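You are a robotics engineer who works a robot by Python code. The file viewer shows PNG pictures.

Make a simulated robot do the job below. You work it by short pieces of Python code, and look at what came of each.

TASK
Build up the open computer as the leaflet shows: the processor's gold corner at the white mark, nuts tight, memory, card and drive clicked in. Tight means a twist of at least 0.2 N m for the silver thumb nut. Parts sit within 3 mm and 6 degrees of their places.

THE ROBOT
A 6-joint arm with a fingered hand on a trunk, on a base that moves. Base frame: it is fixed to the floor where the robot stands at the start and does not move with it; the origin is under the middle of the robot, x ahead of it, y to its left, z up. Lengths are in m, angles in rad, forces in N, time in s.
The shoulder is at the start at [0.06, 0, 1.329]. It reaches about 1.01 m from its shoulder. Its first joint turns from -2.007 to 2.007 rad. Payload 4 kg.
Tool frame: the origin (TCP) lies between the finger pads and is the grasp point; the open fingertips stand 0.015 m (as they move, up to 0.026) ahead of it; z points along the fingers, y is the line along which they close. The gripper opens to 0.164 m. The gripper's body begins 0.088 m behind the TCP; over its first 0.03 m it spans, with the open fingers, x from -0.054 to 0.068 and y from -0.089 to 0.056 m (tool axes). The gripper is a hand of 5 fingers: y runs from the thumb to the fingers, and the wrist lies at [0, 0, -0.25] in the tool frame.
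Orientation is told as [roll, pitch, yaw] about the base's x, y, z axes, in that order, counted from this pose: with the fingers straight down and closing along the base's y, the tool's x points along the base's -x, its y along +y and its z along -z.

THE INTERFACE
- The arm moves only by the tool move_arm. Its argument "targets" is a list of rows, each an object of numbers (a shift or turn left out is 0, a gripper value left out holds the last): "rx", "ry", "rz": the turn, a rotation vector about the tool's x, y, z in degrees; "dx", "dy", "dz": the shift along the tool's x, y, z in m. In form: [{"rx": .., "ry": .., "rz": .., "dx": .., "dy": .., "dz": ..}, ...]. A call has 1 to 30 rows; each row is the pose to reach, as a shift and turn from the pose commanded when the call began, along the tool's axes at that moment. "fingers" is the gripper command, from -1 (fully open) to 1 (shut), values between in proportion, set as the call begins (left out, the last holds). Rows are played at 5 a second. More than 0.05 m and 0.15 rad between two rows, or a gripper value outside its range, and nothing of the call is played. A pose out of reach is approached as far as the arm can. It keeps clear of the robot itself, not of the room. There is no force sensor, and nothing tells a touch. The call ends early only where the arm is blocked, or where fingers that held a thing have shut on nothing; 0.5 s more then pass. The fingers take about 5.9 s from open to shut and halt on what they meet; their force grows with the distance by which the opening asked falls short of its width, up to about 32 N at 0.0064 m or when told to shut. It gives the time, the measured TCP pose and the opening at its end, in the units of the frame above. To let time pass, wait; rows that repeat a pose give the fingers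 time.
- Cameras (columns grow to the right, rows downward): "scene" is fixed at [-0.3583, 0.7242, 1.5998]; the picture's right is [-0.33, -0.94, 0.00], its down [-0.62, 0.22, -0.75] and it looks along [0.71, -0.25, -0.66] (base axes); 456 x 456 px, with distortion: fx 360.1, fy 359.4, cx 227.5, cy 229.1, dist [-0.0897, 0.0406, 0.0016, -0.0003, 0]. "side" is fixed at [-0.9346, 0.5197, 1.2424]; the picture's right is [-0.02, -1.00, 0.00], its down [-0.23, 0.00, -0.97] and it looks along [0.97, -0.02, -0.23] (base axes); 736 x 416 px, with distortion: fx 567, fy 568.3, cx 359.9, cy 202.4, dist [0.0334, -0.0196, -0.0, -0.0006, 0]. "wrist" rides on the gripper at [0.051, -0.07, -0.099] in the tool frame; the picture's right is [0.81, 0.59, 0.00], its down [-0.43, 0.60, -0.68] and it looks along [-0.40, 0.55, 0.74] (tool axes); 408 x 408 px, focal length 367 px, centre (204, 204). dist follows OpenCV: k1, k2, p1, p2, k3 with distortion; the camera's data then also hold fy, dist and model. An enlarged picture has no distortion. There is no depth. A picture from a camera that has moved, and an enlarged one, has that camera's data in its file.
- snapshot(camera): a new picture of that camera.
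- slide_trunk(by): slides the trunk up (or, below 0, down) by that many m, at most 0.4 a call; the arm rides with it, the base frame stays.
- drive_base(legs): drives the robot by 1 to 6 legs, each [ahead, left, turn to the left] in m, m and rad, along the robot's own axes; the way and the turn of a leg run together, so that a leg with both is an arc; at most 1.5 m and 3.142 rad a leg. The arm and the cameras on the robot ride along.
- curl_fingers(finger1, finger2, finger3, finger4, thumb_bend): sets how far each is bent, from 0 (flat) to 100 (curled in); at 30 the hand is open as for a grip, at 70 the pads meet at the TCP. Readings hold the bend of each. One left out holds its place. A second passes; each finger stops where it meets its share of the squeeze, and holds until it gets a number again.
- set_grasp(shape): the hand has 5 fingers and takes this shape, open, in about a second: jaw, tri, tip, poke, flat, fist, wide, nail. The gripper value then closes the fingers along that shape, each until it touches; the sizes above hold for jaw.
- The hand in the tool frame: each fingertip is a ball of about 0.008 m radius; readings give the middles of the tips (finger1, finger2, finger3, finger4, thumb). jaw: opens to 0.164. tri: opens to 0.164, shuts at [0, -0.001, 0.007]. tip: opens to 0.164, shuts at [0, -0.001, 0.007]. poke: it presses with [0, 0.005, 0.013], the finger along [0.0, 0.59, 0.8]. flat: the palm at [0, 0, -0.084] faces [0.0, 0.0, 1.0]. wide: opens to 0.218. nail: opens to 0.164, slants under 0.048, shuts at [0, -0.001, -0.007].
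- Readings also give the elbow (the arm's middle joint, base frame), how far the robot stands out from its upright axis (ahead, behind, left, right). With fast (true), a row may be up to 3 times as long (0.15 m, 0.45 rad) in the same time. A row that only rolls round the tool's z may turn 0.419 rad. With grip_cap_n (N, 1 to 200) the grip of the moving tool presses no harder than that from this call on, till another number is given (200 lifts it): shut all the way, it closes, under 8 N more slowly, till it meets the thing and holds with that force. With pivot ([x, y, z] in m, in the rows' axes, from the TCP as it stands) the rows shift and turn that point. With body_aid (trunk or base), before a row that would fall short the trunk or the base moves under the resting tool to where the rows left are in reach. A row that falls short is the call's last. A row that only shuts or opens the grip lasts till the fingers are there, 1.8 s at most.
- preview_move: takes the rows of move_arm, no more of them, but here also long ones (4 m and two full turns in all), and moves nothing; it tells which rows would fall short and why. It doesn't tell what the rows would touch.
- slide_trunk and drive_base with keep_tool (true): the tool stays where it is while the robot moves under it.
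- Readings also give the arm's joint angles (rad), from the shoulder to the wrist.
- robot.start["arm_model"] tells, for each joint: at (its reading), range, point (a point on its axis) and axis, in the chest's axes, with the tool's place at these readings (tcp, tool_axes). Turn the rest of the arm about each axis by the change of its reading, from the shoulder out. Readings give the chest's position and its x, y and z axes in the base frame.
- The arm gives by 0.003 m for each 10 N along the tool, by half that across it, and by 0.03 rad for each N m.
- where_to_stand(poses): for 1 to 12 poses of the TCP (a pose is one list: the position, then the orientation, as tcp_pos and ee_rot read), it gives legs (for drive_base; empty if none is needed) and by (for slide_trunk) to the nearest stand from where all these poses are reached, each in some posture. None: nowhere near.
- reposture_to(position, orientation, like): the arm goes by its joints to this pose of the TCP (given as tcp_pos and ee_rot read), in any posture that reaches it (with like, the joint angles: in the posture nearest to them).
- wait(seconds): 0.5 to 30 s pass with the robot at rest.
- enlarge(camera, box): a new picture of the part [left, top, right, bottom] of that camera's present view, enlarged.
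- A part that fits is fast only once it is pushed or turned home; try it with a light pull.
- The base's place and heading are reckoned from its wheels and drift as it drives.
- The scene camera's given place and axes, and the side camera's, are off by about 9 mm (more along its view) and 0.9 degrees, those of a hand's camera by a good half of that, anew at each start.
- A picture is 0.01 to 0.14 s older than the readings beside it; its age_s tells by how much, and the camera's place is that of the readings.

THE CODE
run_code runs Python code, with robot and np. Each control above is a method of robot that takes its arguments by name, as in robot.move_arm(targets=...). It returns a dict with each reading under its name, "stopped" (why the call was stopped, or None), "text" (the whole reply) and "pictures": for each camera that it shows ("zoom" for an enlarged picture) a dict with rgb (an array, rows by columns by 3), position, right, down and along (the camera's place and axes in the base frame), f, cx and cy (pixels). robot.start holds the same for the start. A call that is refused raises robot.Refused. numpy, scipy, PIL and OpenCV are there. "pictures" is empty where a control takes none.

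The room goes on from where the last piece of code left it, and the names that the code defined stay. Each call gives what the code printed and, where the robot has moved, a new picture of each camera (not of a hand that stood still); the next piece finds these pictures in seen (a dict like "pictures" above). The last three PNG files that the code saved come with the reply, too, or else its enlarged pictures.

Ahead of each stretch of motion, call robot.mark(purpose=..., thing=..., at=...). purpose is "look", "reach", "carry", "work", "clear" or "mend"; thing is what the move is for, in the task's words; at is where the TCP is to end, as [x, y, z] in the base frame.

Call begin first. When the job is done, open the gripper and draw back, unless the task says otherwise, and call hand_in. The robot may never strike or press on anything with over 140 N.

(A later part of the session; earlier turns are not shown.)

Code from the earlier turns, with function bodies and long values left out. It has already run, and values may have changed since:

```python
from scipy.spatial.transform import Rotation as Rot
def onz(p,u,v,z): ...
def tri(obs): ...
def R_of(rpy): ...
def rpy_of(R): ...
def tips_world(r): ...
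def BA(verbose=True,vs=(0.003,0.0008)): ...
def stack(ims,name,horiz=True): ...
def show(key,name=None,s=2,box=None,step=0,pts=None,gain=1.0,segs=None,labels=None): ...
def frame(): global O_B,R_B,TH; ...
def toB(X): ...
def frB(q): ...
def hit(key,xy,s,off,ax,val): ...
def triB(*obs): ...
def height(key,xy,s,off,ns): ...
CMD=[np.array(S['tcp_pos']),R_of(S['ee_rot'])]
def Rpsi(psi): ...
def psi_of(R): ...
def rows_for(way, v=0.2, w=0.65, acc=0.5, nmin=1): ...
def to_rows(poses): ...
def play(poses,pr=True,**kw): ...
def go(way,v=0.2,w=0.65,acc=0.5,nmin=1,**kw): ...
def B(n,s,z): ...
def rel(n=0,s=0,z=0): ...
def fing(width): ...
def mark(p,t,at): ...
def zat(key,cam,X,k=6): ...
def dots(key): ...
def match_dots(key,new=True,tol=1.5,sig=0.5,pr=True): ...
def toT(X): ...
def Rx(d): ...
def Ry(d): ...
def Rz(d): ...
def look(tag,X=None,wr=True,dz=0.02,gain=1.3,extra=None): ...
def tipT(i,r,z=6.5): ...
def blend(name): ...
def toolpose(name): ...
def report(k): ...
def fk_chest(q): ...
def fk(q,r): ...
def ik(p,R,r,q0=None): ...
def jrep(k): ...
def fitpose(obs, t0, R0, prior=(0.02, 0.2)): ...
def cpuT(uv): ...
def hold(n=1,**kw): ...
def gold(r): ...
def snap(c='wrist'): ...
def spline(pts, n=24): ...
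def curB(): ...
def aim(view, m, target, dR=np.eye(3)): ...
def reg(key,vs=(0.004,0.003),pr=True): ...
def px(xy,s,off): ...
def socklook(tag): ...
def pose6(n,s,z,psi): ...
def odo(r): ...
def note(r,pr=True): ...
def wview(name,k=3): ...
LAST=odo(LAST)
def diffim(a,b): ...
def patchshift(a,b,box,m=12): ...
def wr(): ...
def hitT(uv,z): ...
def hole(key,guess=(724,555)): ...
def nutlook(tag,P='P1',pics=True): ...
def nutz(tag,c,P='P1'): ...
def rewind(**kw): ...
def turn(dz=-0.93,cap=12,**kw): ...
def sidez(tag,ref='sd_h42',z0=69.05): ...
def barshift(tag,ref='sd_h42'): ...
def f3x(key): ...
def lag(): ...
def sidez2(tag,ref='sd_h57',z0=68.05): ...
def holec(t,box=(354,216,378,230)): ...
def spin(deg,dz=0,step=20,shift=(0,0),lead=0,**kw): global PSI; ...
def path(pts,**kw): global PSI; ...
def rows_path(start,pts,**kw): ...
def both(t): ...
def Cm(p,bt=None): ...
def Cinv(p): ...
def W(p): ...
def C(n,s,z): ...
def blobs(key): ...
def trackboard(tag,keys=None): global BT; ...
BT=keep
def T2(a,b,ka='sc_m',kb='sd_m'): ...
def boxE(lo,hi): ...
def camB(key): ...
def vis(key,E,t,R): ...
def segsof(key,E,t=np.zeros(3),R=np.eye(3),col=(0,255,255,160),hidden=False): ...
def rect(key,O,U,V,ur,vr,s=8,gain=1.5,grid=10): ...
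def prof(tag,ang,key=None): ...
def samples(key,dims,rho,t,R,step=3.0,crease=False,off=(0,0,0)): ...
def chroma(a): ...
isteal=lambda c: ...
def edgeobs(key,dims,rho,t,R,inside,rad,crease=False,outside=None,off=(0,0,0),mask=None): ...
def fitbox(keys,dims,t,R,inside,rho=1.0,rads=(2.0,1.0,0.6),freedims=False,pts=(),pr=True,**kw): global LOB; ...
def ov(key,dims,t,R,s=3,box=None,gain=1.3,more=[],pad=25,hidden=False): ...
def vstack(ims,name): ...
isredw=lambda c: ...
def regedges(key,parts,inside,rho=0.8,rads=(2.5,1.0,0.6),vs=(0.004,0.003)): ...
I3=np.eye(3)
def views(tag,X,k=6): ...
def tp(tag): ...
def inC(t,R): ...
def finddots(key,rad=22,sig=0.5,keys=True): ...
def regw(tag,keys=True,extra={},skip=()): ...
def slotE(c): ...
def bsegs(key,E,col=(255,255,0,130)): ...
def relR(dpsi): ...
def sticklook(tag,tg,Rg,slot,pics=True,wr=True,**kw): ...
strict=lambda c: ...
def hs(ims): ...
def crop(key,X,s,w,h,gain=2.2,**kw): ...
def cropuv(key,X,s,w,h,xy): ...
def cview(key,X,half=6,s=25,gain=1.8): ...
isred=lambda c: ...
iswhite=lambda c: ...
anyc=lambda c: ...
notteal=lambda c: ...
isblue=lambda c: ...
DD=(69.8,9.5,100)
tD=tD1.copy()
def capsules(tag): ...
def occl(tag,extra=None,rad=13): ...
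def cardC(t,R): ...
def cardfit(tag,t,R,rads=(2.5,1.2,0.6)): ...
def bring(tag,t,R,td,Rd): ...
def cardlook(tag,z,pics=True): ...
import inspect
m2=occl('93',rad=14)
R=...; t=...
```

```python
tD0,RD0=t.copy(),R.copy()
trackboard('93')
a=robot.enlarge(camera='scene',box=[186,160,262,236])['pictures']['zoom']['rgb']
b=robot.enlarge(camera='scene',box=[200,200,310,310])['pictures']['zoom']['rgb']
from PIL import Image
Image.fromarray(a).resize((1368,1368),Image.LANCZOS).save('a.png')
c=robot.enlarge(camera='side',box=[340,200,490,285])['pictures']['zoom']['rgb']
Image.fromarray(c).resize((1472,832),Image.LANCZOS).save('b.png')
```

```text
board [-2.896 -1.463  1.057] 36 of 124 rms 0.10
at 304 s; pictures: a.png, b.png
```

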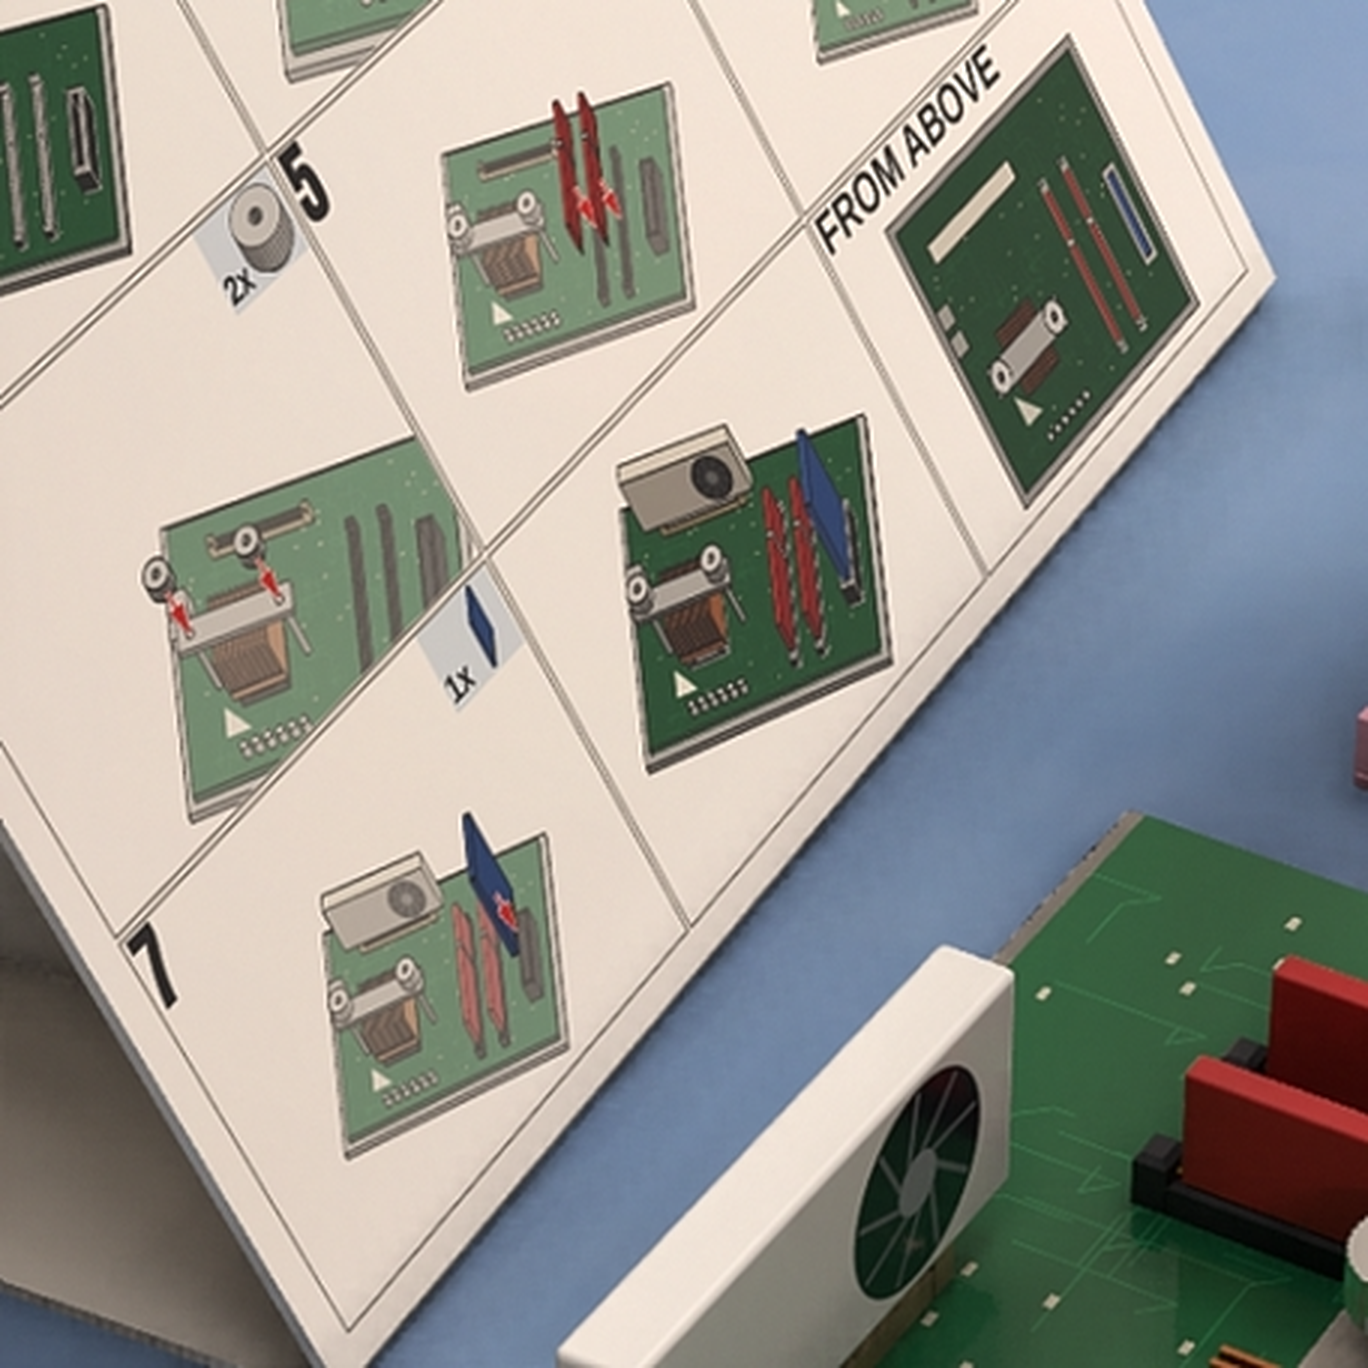

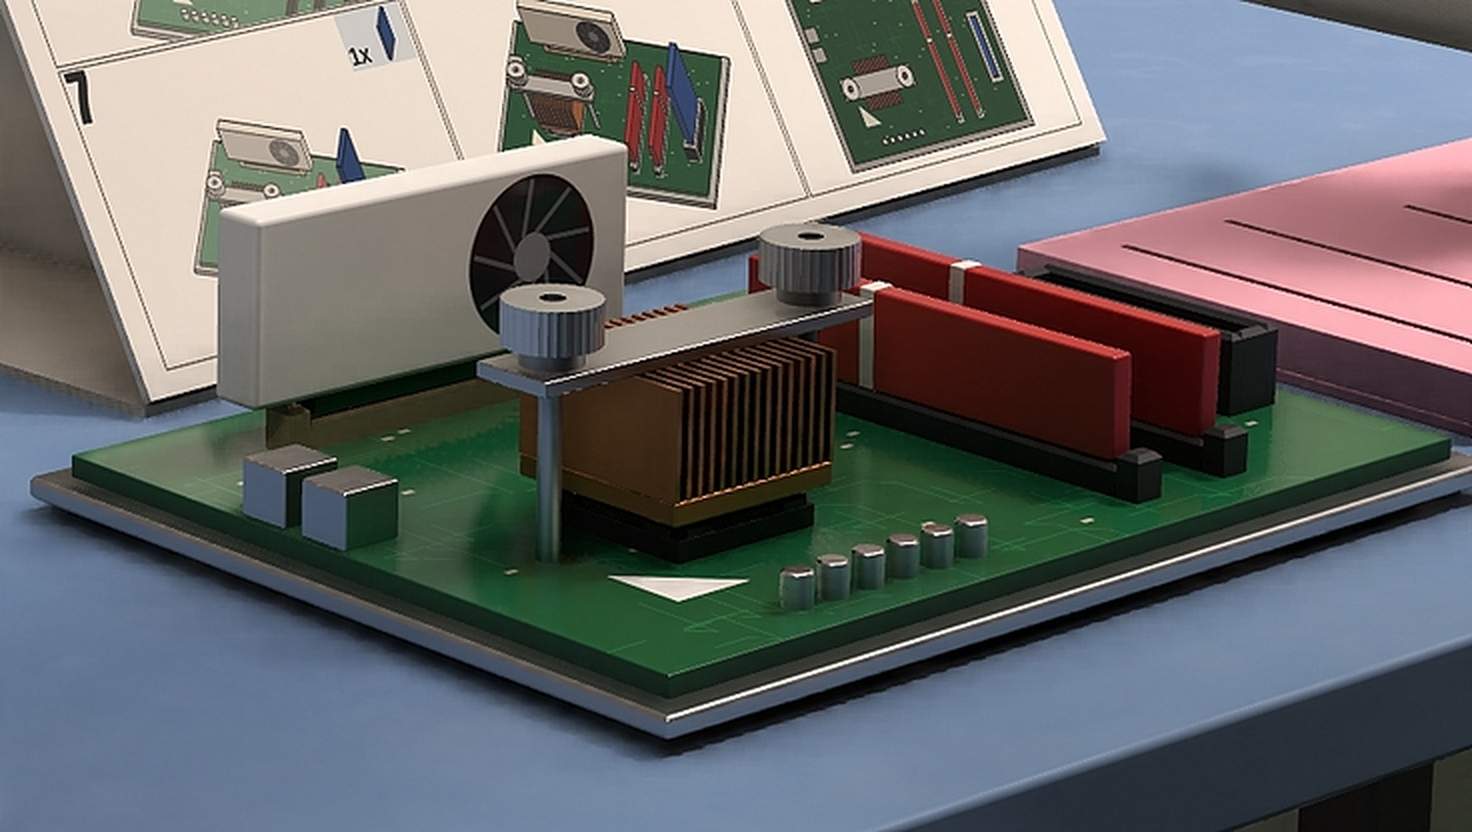

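```python
mark('reach','drive',B(-0.2,-373.4,72.3))
r=path([(-0.2,-373.5,99,90.1),(-0.2,-373.4,72.3,90.1)],v=0.08)
r=hold(1,fingers=1,grip_cap_n=25)
def drivefit(tag,t,R,keys=('w','sc_h','sd_h'),rads=(2.5,1.2,0.6),zmin=None):
    m2=occl(tag,rad=14)
    mk=(lambda k,X: m2(k,X) or (zmin is not None and X[2]<zmin))
    return fitbox([k+tag for k in keys],DD,t,R,isblue,rho=0.1,rads=rads,outside=lambda c:not isteal(c) and not isblue(c),mask=mk)
views('94',(0,-374.8,45)); regw('94',keys=False)
t,R=drivefit('94',tD0,RD0,keys=('w','sc_h'),zmin=3)
hs([ov('w94',DD,t,R,1.0,[400,0,1224,900],gain=1.3),ov('sc_h94',DD,t,R,4,gain=1.4,pad=35)]).save('a.png')
```

```text
t 305.2 stop None | tcpB [   1.342 -375.711   72.369] psi 89.9 tilt [0.001 0.344] | meas-cmd [ 1.542 -2.311  0.069] | w 0.0219 bend [0.0, 64.0, 65.0, 0.0, 65.0] q7 -2.55
t 306.7 stop None | tcpB [   1.264 -375.648   72.069] psi 89.9 tilt [0.001 0.344] | meas-cmd [ 1.464 -2.248 -0.231] | w 0.0076 bend [13.0, 69.0, 69.0, 13.0, 68.0] q7 -2.55
{'q0': [955.4, 996.9], 'q1': [941.4, 1036.7], 'q2': [984.5, 1009.2], 'q3': [969.8, 1038.6], 'q4': [926.3, 1074.5], 'q5': [1063.6, 1005.9], 'q22': [1149.6, 1183.3], 'q29': [1086.4, 1129.4]}
w94 8 pts rms 3.54 [('q22', np.float64(9.9))]
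w94 true [  -0.094 -375.98    71.914] psi 90.08 tilt [-0.065  0.51 ] | true-cmd [ 0.106 -2.58  -0.386] rot [ 0.51   0.065 -0.015] | true-read [-1.358 -0.331 -0.155]
t [   0.06 -374.06   37.43] rot [ 3.23 -0.91 -1.18] dims [ 69.8   9.5 100. ] {'w94': 45, 'sc_h94': 43} rms mm 0.25
at 307 s; pictures: scene, wrist, side, a.png
```

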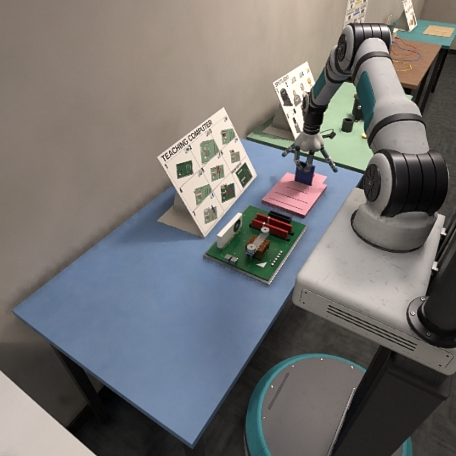

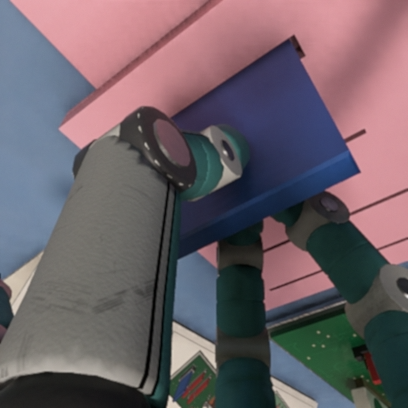

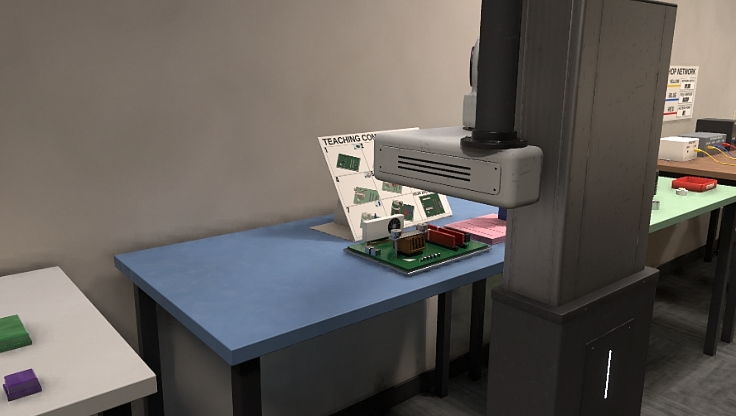

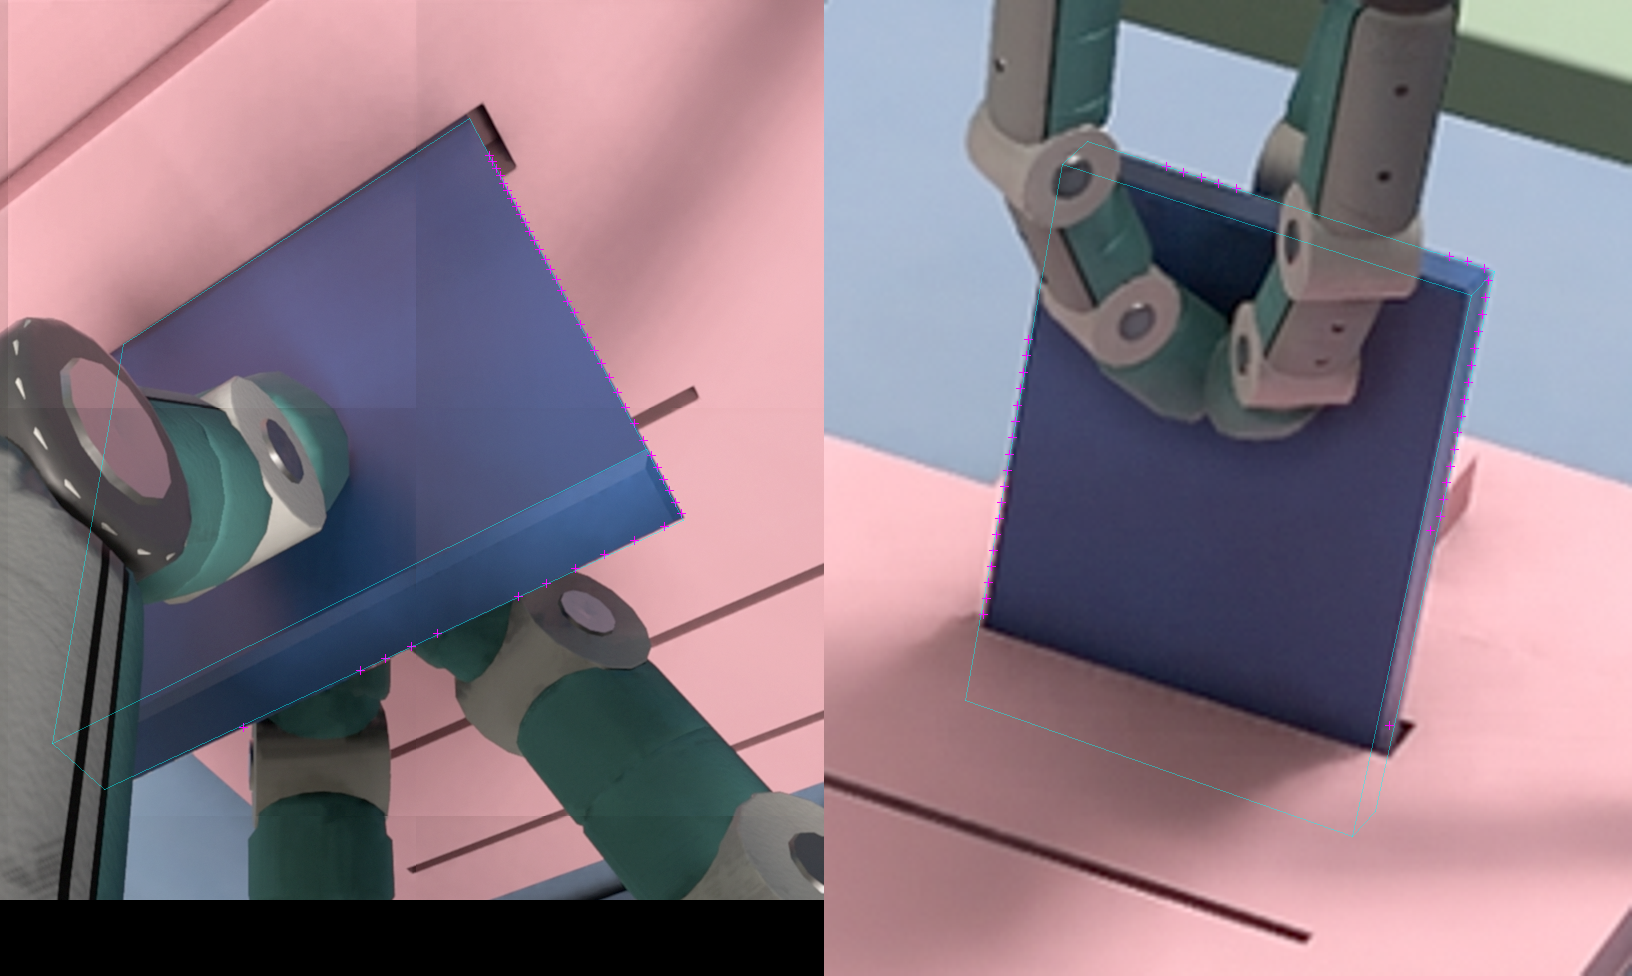

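```python
gS=Cm([-19.5,-120.7,0]); print(gS)
mark('carry','drive',B(gS[0],gS[1]+1,87))
r=path([(-0.2,-373.4,92,90.1),(-1,-368,114,90.1),(-5,-320,132,90.3),(-16,-180,133,90.8),(gS[0],gS[1]-10,126,91),(gS[0],gS[1]-0.5,117,91.1)],v=0.18,acc=0.4)
views('95',(gS[0],gS[1],50)); regw('95',keys=False)
tt0,RR0=tp('94'); tt1,RR1=tp('95')
t=tt1+RR1@RR0.T@(t-tt0); R=RR1@RR0.T@R; print(t)
t,R=drivefit('95',t,R,rads=(4,2.5,1.2,0.6))
def driveC(t,R): return Cinv(t).round(2),np.degrees(Rot.from_matrix(Rz(-BT[2])@R).as_rotvec()).round(2),[Cinv(t+R@[x,0,-50]).round(2) for x in (-34.9,34.9)]
print(driveC(t,R))
hs([ov('w95',DD,t,R,1.0,[400,0,1224,900],gain=1.3),ov('sc_h95',DD,t,R,3.5,gain=1.4,pad=45)]).save('a.png')
ov('sd_h95',DD,t,R,3,gain=1.6,pad=80).save('b.png')
```

```text
[ -20.165 -122.503    0.   ]
t 310.0 stop None | tcpB [ -19.396 -121.402  119.169] psi 91.0 tilt [-0.234  0.282] | meas-cmd [0.769 1.601 2.169] | w 0.0077 bend [17.0, 69.0, 69.0, 27.0, 68.0] q7 -2.283
{'q8': [920.8, 58.1], 'q15': [823.7, 704.6], 'q19': [1159.3, 501.2], 'q23': [926.5, 811.5], 'q24': [875.1, 882.1], 'q25': [894.0, 879.9], 'q26': [943.6, 834.8], 'q34': [920.3, 856.8]}
w95 8 pts rms 0.12 []
w95 true [ -20.738 -122.628  118.124] psi 90.95 tilt [-0.214  0.295] | true-cmd [-0.573  0.375  1.124] rot [ 0.294  0.215 -0.149] | true-read [-1.342 -1.226 -1.044]
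[ -20.699 -120.836   83.637]
t [ -20.76 -123.87   85.56] rot [-0.02 -1.21  1.33] dims [ 69.8   9.5 100. ] {'w95': 39, 'sc_h95': 75, 'sd_h95': 59} rms mm 0.20
(array([ -20.12, -122.06,   85.56]), array([-0.03, -1.21,  0.27]), [array([ -53.96, -122.25,   34.83]), array([  15.83, -121.92,   36.31])])
at 310 s; pictures: scene, wrist, side, a.png, b.png
```

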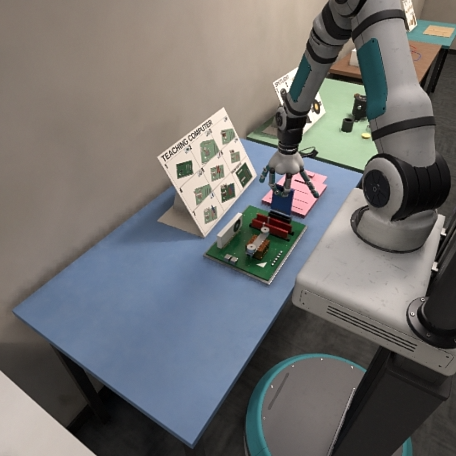

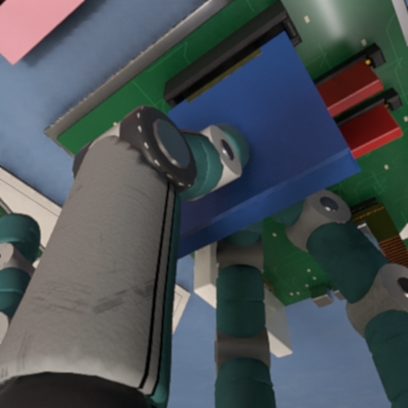

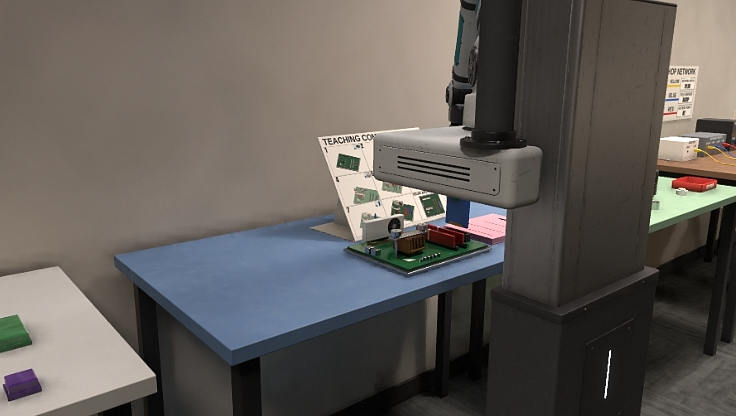

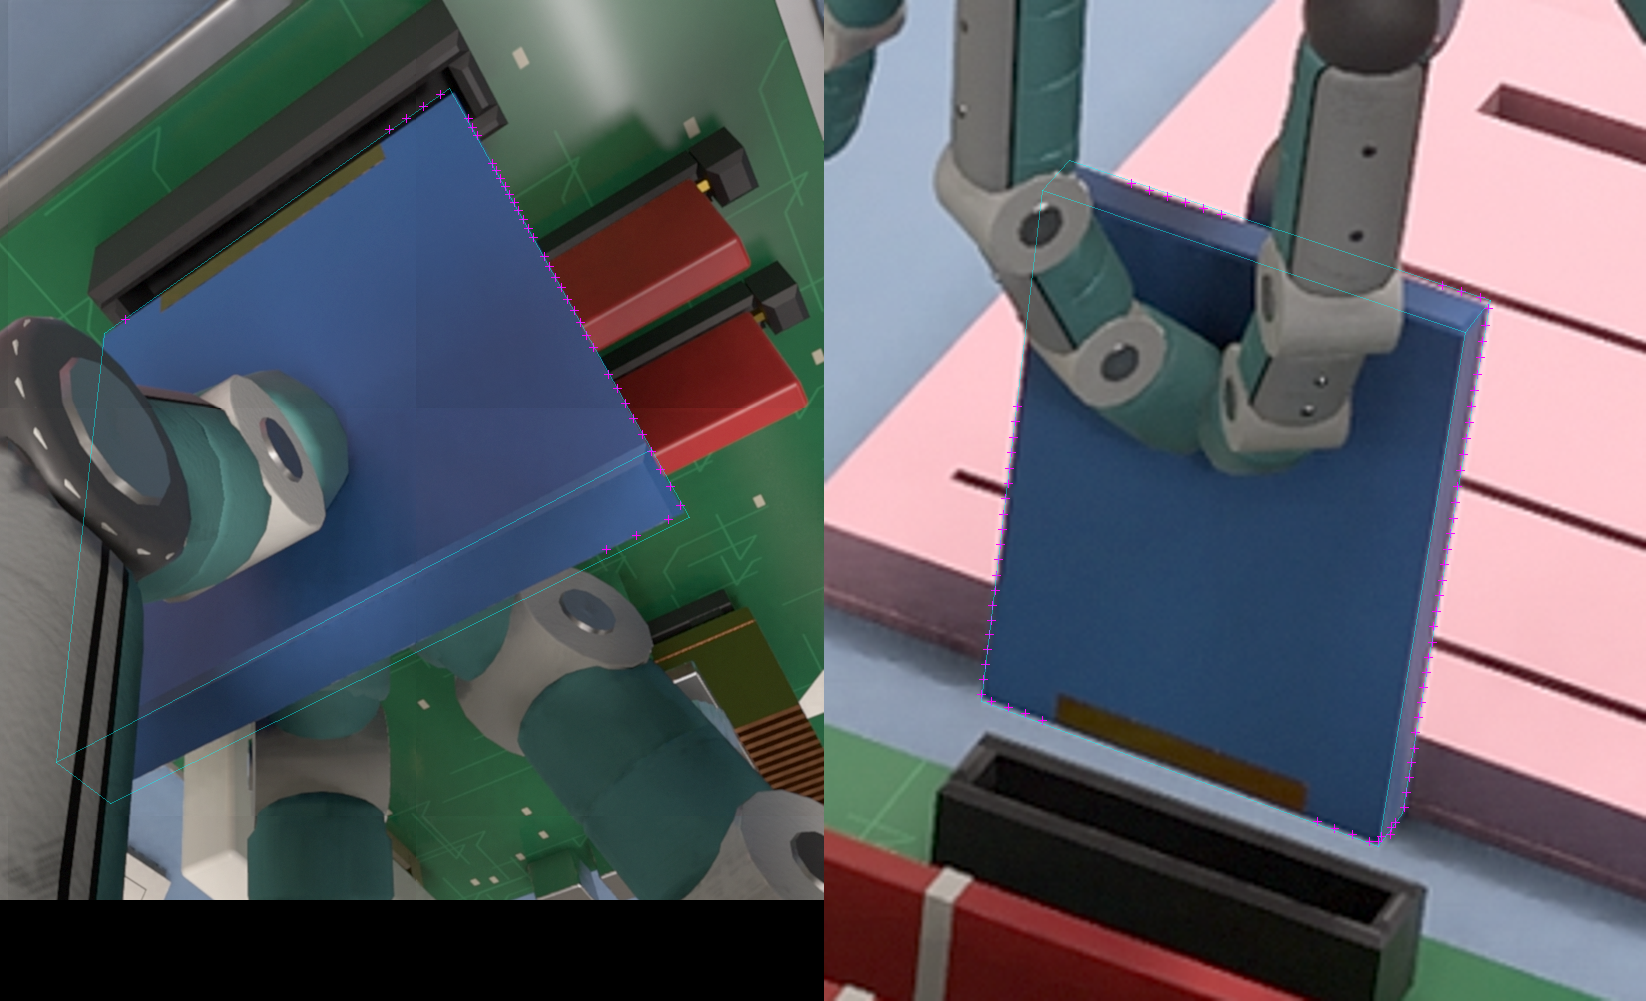

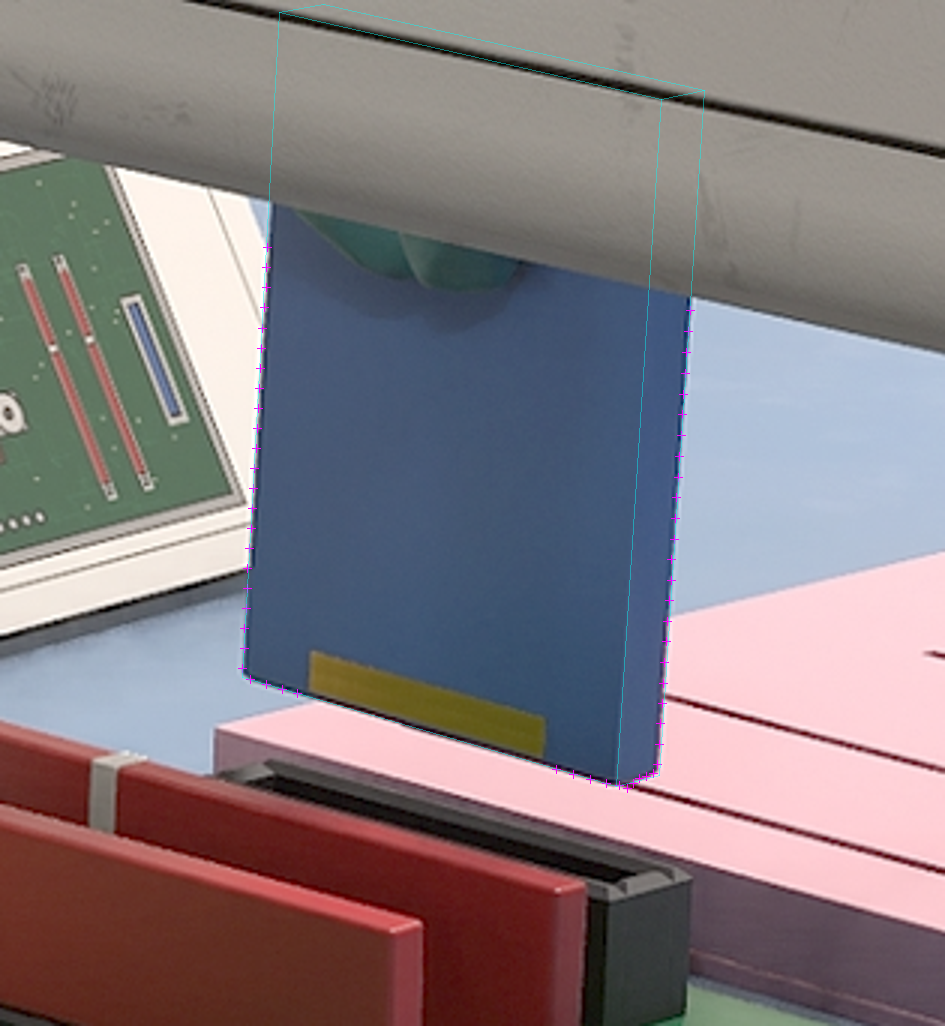

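```python
isgold=lambda c:c[0]>1.2*c[2] and c[1]>1.15*c[2] and c[0]<1.6*c[1]
isbl=lambda c:c[2]>1.2*c[0] and c[2]>1.17*c[1]
def drivefit(tag,t,R,keys=('w','sc_h','sd_h'),rads=(2.5,1.2,0.6),zmin=None,free=False):
    m2=occl(tag,rad=13)
    mk=(lambda k,X: m2(k,X) or (zmin is not None and X[2]<(zmin if k[0]=='w' else zmin+3)) or (k[:2]=='sd' and X[2]>108))
    return fitbox([k+tag for k in keys],DD,t,R,lambda c:isbl(c),rho=0.3,rads=rads,outside=lambda c:True,mask=mk,freedims=free)
R1=Rz(-1.5)@R
t1,R1=drivefit('95',t,R1,rads=(2,1.2,0.6,0.4),free=True); print(driveC(t1,R1))
t,R=drivefit('95',t1,R1,rads=(1.2,0.6,0.4)); print(driveC(t,R))
RC=Rz(BT[2]); 
def sock(key): 
    return segsof(key,boxE(np.array([-39.2,-9.3,0]),np.array([39.2,9.3,20])),gS,RC,col=(255,255,0,130))+segsof(key,boxE(np.array([-35.4,-5.3,19.99]),np.array([35.4,5.3,20])),gS,RC,col=(255,0,0,160))
ov('w95',DD,t,R,1.6,[400,0,1224,900],gain=1.6,more=sock('w95')).save('a.png')
hs([ov('sd_h95',DD,t,R,5,[270,180,450,360],gain=1.8,more=sock('sd_h95')),ov('sc_h95',DD,t,R,5,[130,170,310,350],gain=2.0,more=sock('sc_h95'))]).save('b.png')
```

```text
t [ -20.64 -124.05   85.34] rot [ 0.48 -1.04  1.  ] dims [70.13  9.38 99.19] {'w95': 63, 'sc_h95': 76, 'sd_h95': 58} rms mm 0.11
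(array([ -20.  , -122.24,   85.34]), array([ 0.48, -1.04, -0.06]), [array([ -53.99, -121.78,   34.71]), array([  15.8 , -121.86,   35.98])])
t [ -20.74 -124.02   85.33] rot [ 0.6  -1.06  1.36] dims [ 69.8   9.5 100. ] {'w95': 63, 'sc_h95': 79, 'sd_h95': 59} rms mm 0.23
(array([ -20.1 , -122.21,   85.33]), array([ 0.59, -1.07,  0.3 ]), [array([ -54.07, -121.87,   34.69]), array([  15.72, -121.51,   35.99])])
at 310 s; pictures: a.png, b.png
```

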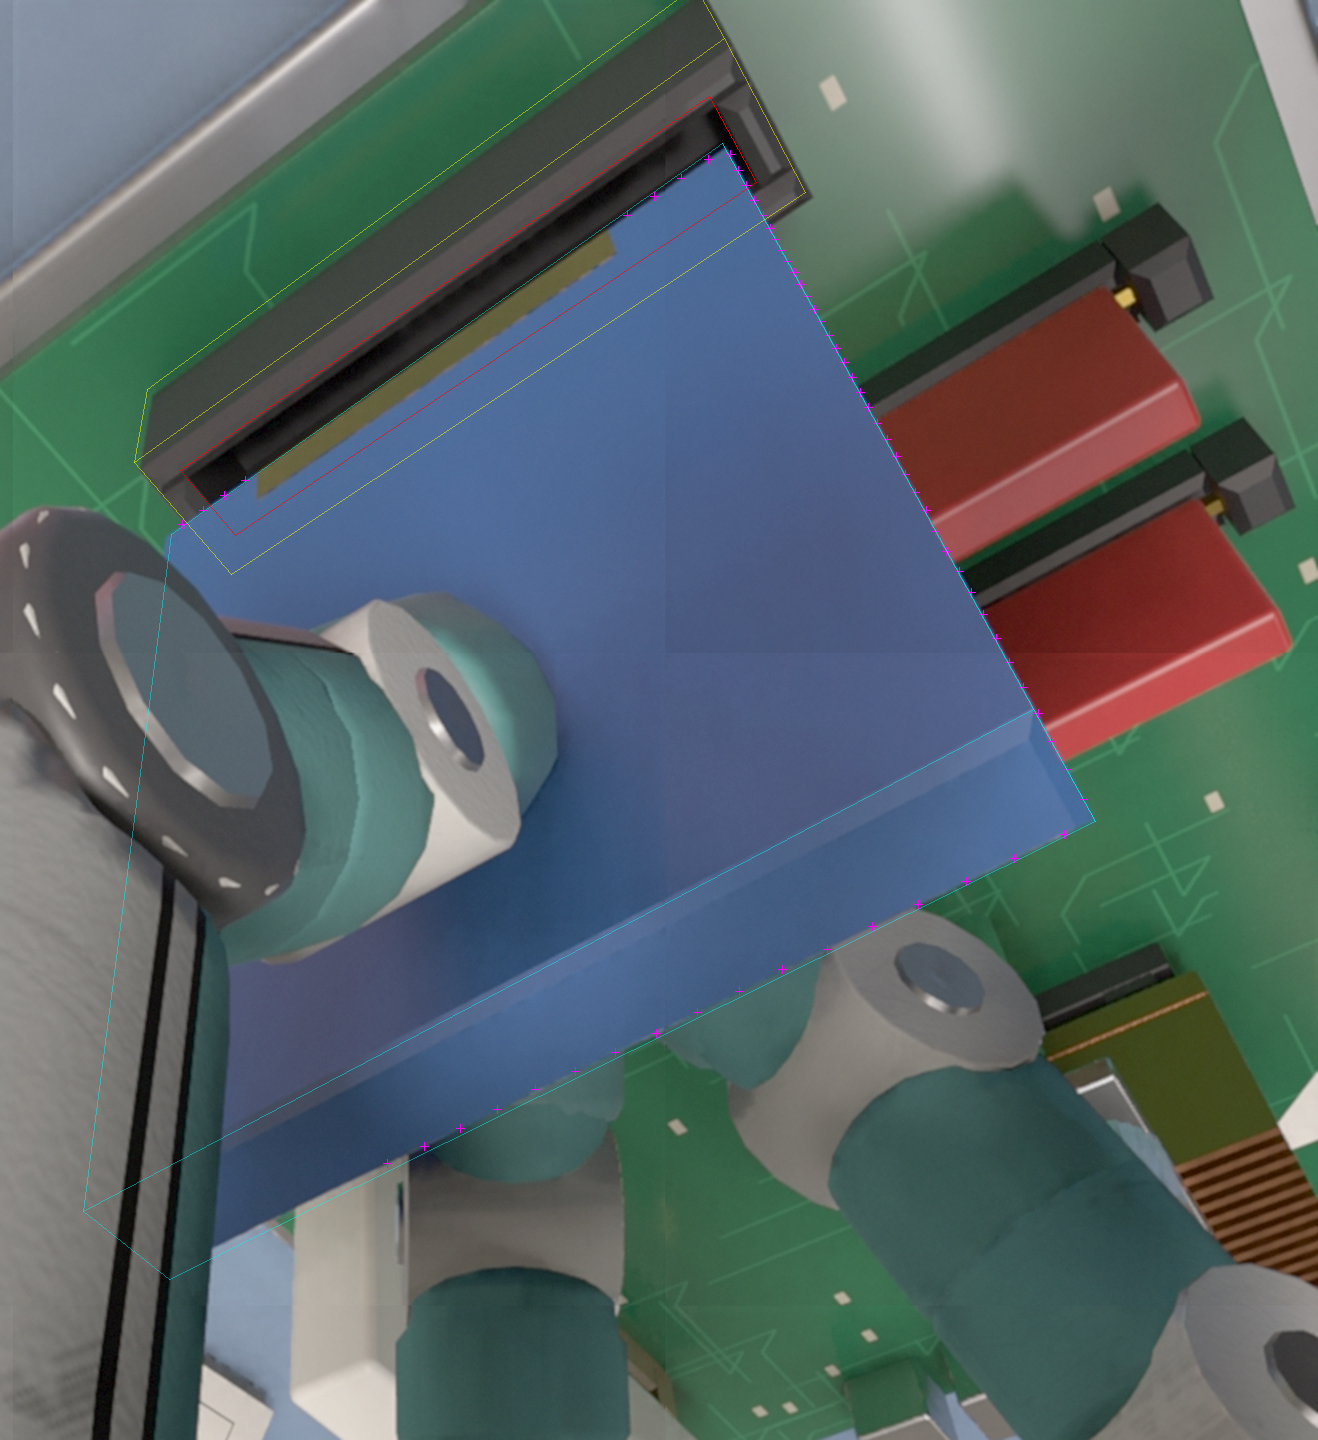

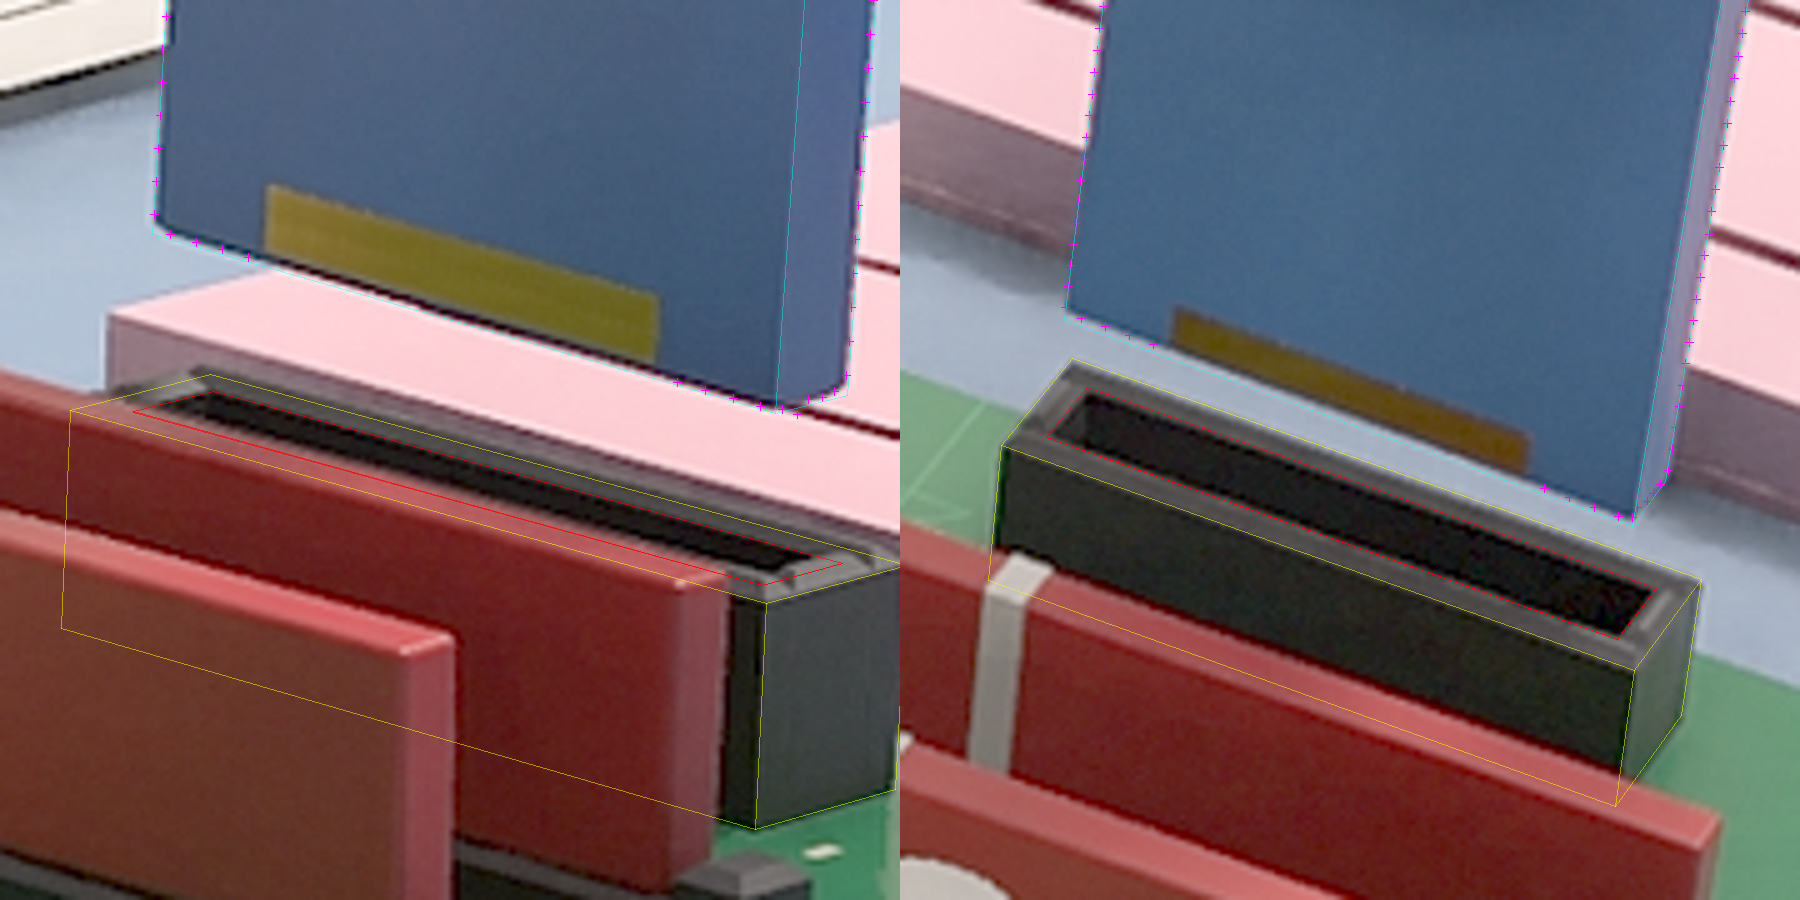

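```python
DD=(70.1,9.4,99.2); t,R=t1,R1
gS=Cm([-19.8,-120.65,0])
w1=bring('95',t,R,gS+[0,0,75],RC); w2=bring('95',t,R,gS+[0,0,66],RC)
mark('carry','drive',w2[0])
r=go([w1,w2],v=0.025); PSI=psi_of(CMD[1])
def drivelook(tag,z):
    views(tag,(gS[0],gS[1],45)); regw(tag,keys=False)
    t,R=drivefit(tag,gS+[0,0,z],RC,rads=(4,2.5,1.2,0.6,0.4),zmin=23); print(driveC(t,R))
    hs([ov('w'+tag,DD,t,R,1.0,[400,0,1224,900],gain=1.6),ov('sc_h'+tag,DD,t,R,3.5,gain=1.6,pad=35)]).save('a.png')
    ov('sd_h'+tag,DD,t,R,3.5,gain=1.7,pad=50).save('b.png')
    return t,R
t,R=drivelook('96',67.5)
```

```text
t 311.9 stop None | tcpB [ -19.74  -121.511   97.569] psi 90.9 tilt [-0.796 -0.414] | meas-cmd [-0.337 -0.382 -0.078] | w 0.0077 bend [17.0, 69.0, 69.0, 27.0, 68.0] q7 -2.238
{'q8': [944.7, 94.8], 'q15': [834.5, 766.5], 'q17': [926.7, 761.7], 'q19': [1192.8, 558.1], 'q22': [796.5, 875.5], 'q23': [941.9, 874.5], 'q24': [887.2, 945.7], 'q25': [907.0, 943.2], 'q26': [959.5, 898.0], 'q29': [645.8, 747.6], 'q34': [935.0, 920.0]}
w96 11 pts rms 0.74 []
w96 true [ -19.871 -121.178   97.232] psi 90.97 tilt [-0.796 -0.355] | true-cmd [-0.468 -0.049 -0.416] rot [ 0.136 -0.236 -0.199] | true-read [-0.131  0.333 -0.337]
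t [ -20.28 -122.57   64.47] rot [ 0.81 -0.23  1.19] dims [70.1  9.4 99.2] {'w96': 47, 'sc_h96': 56, 'sd_h96': 44} rms mm 0.05
(array([ -19.62, -120.76,   64.47]), array([ 0.81, -0.24,  0.13]), [array([ -54.31, -120.14,   14.33]), array([  15.49, -119.98,   14.62])])
at 312 s; pictures: scene, wrist, side, a.png, b.png
```

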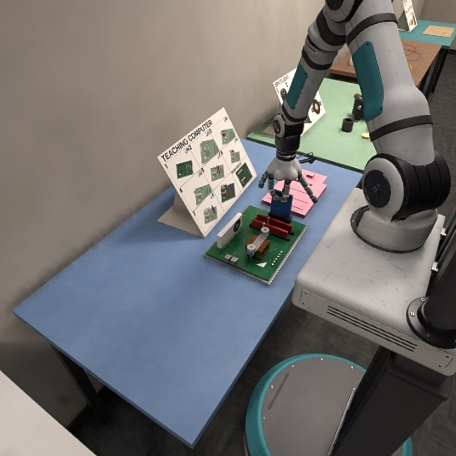

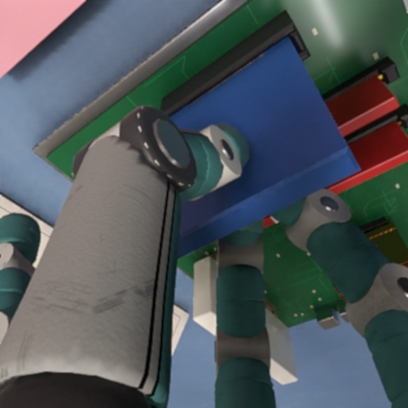

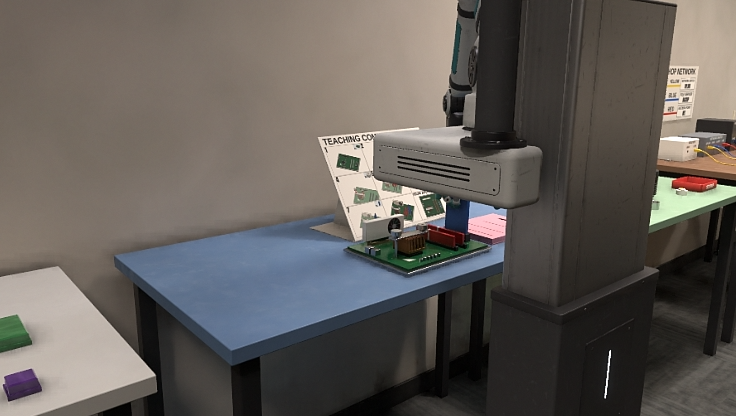

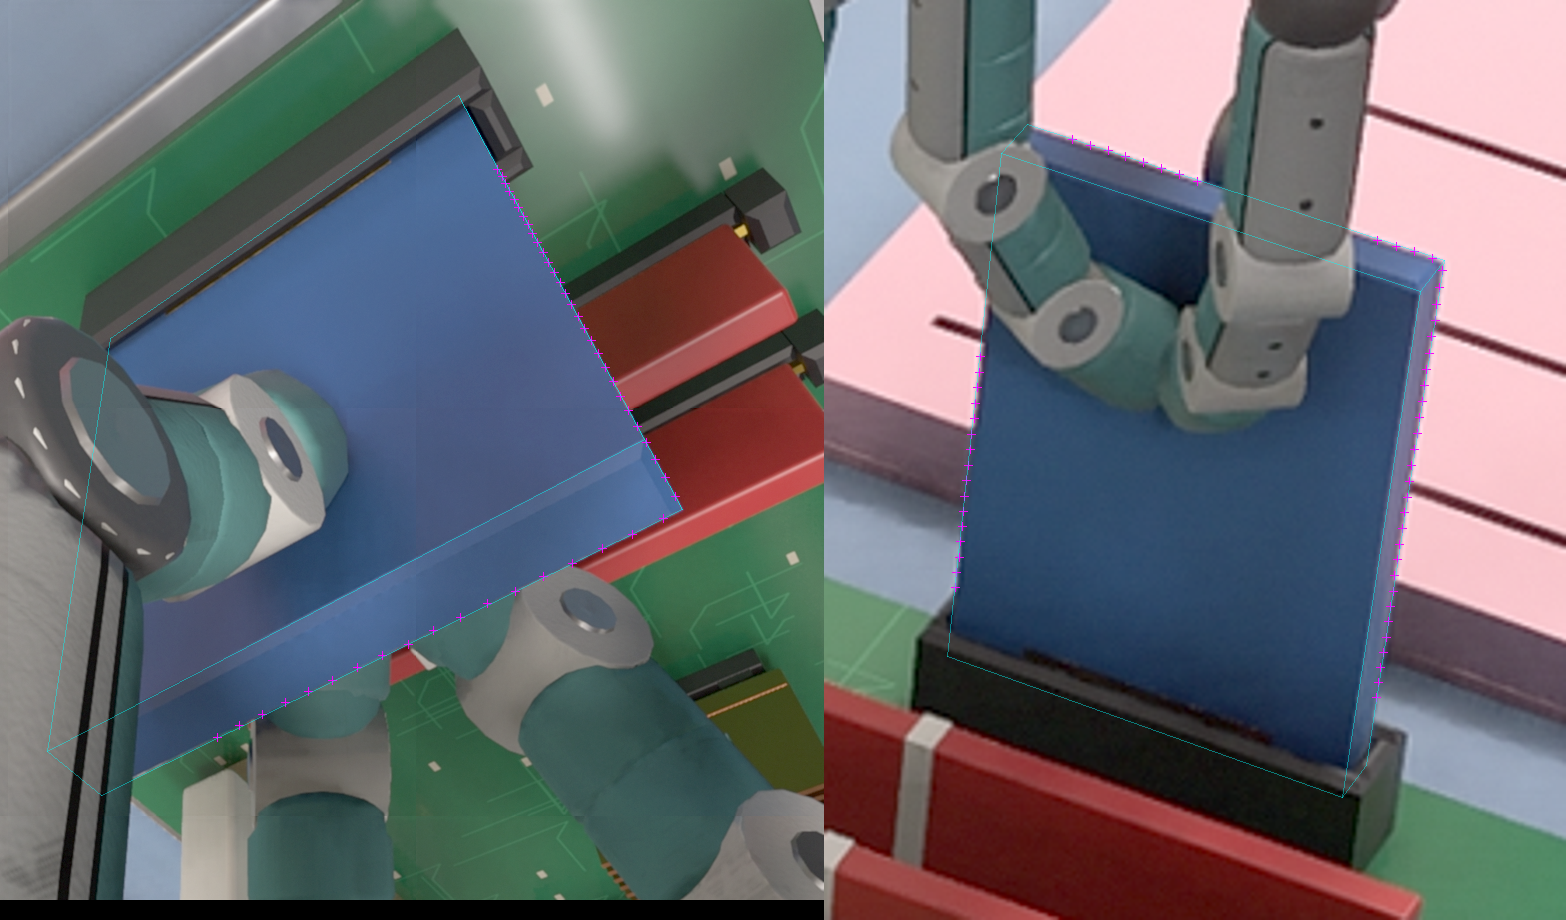

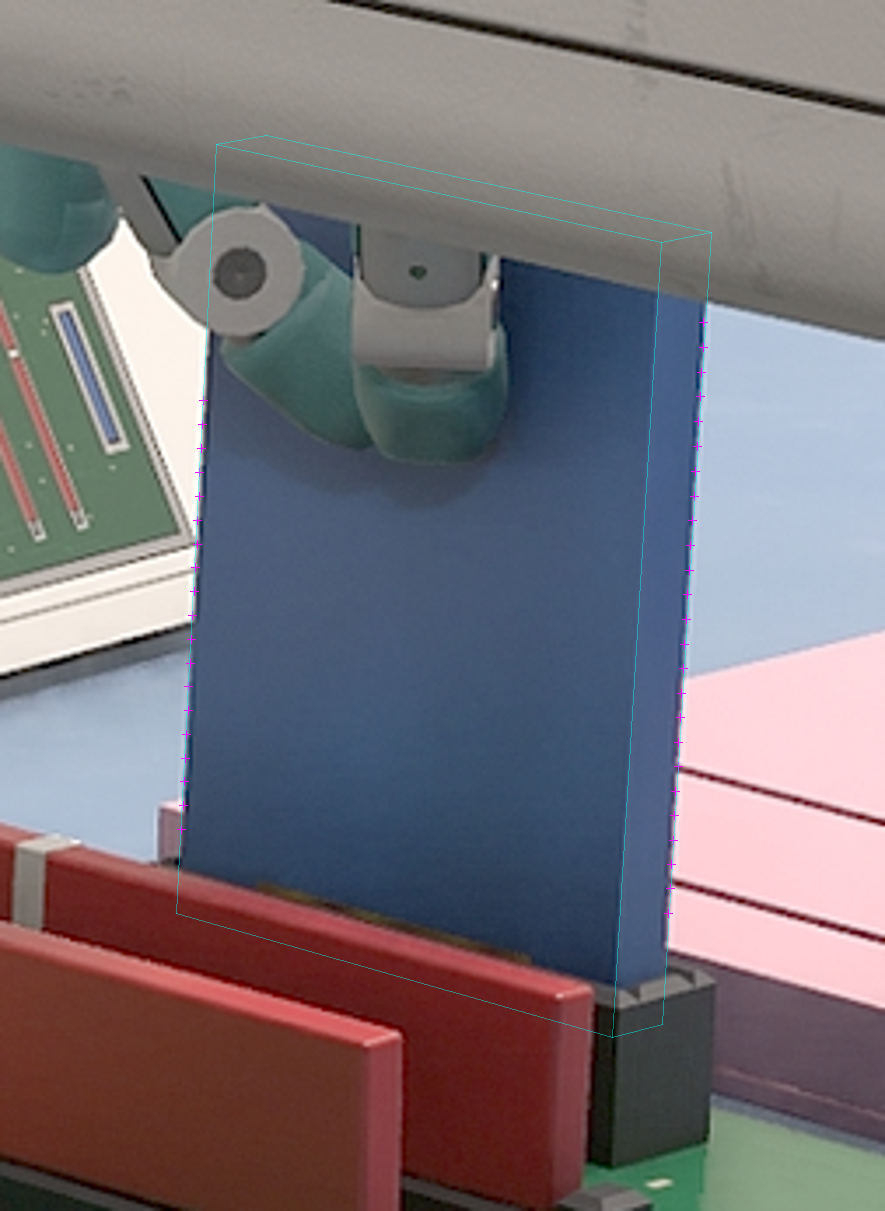

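```python
mark('work','drive',rel(-0.2,0.2,-19))
r=go([(rel(-0.2,0.2,-19),None)],v=0.02,fingers=1,grip_cap_n=32)
t,R=drivelook('97',53)
```

```text
t 313.5 stop None | tcpB [ -20.911 -121.212   83.469] psi 91.0 tilt [-0.678 -0.585] | meas-cmd [-1.308 -0.283  4.822] | w 0.0082 bend [17.0, 70.0, 70.0, 27.0, 68.0] q7 -2.234
{'q8': [961.0, 119.4], 'q15': [840.5, 805.4], 'q17': [937.0, 800.6], 'q22': [800.1, 913.7], 'q23': [951.2, 913.3], 'q24': [894.1, 983.7], 'q25': [914.6, 981.2], 'q26': [969.1, 936.6], 'q34': [943.6, 958.3]}
w97 9 pts rms 0.25 []
w97 true [ -20.215 -120.42    83.653] psi 90.94 tilt [-0.703 -0.44 ] | true-cmd [-0.613  0.509  5.006] rot [ 0.051 -0.33  -0.225] | true-read [0.695 0.792 0.185]
t [ -20.67 -121.89   52.01] rot [ 0.53 -0.17  1.66] dims [70.1  9.4 99.2] {'w97': 43, 'sc_h97': 48, 'sd_h97': 48} rms mm 0.12
(array([ -20.  , -120.08,   52.01]), array([ 0.53, -0.17,  0.61]), [array([ -54.74, -119.99,    1.91]), array([  15.05, -119.25,    2.12])])
at 314 s; pictures: scene, wrist, side, a.png, b.png
```

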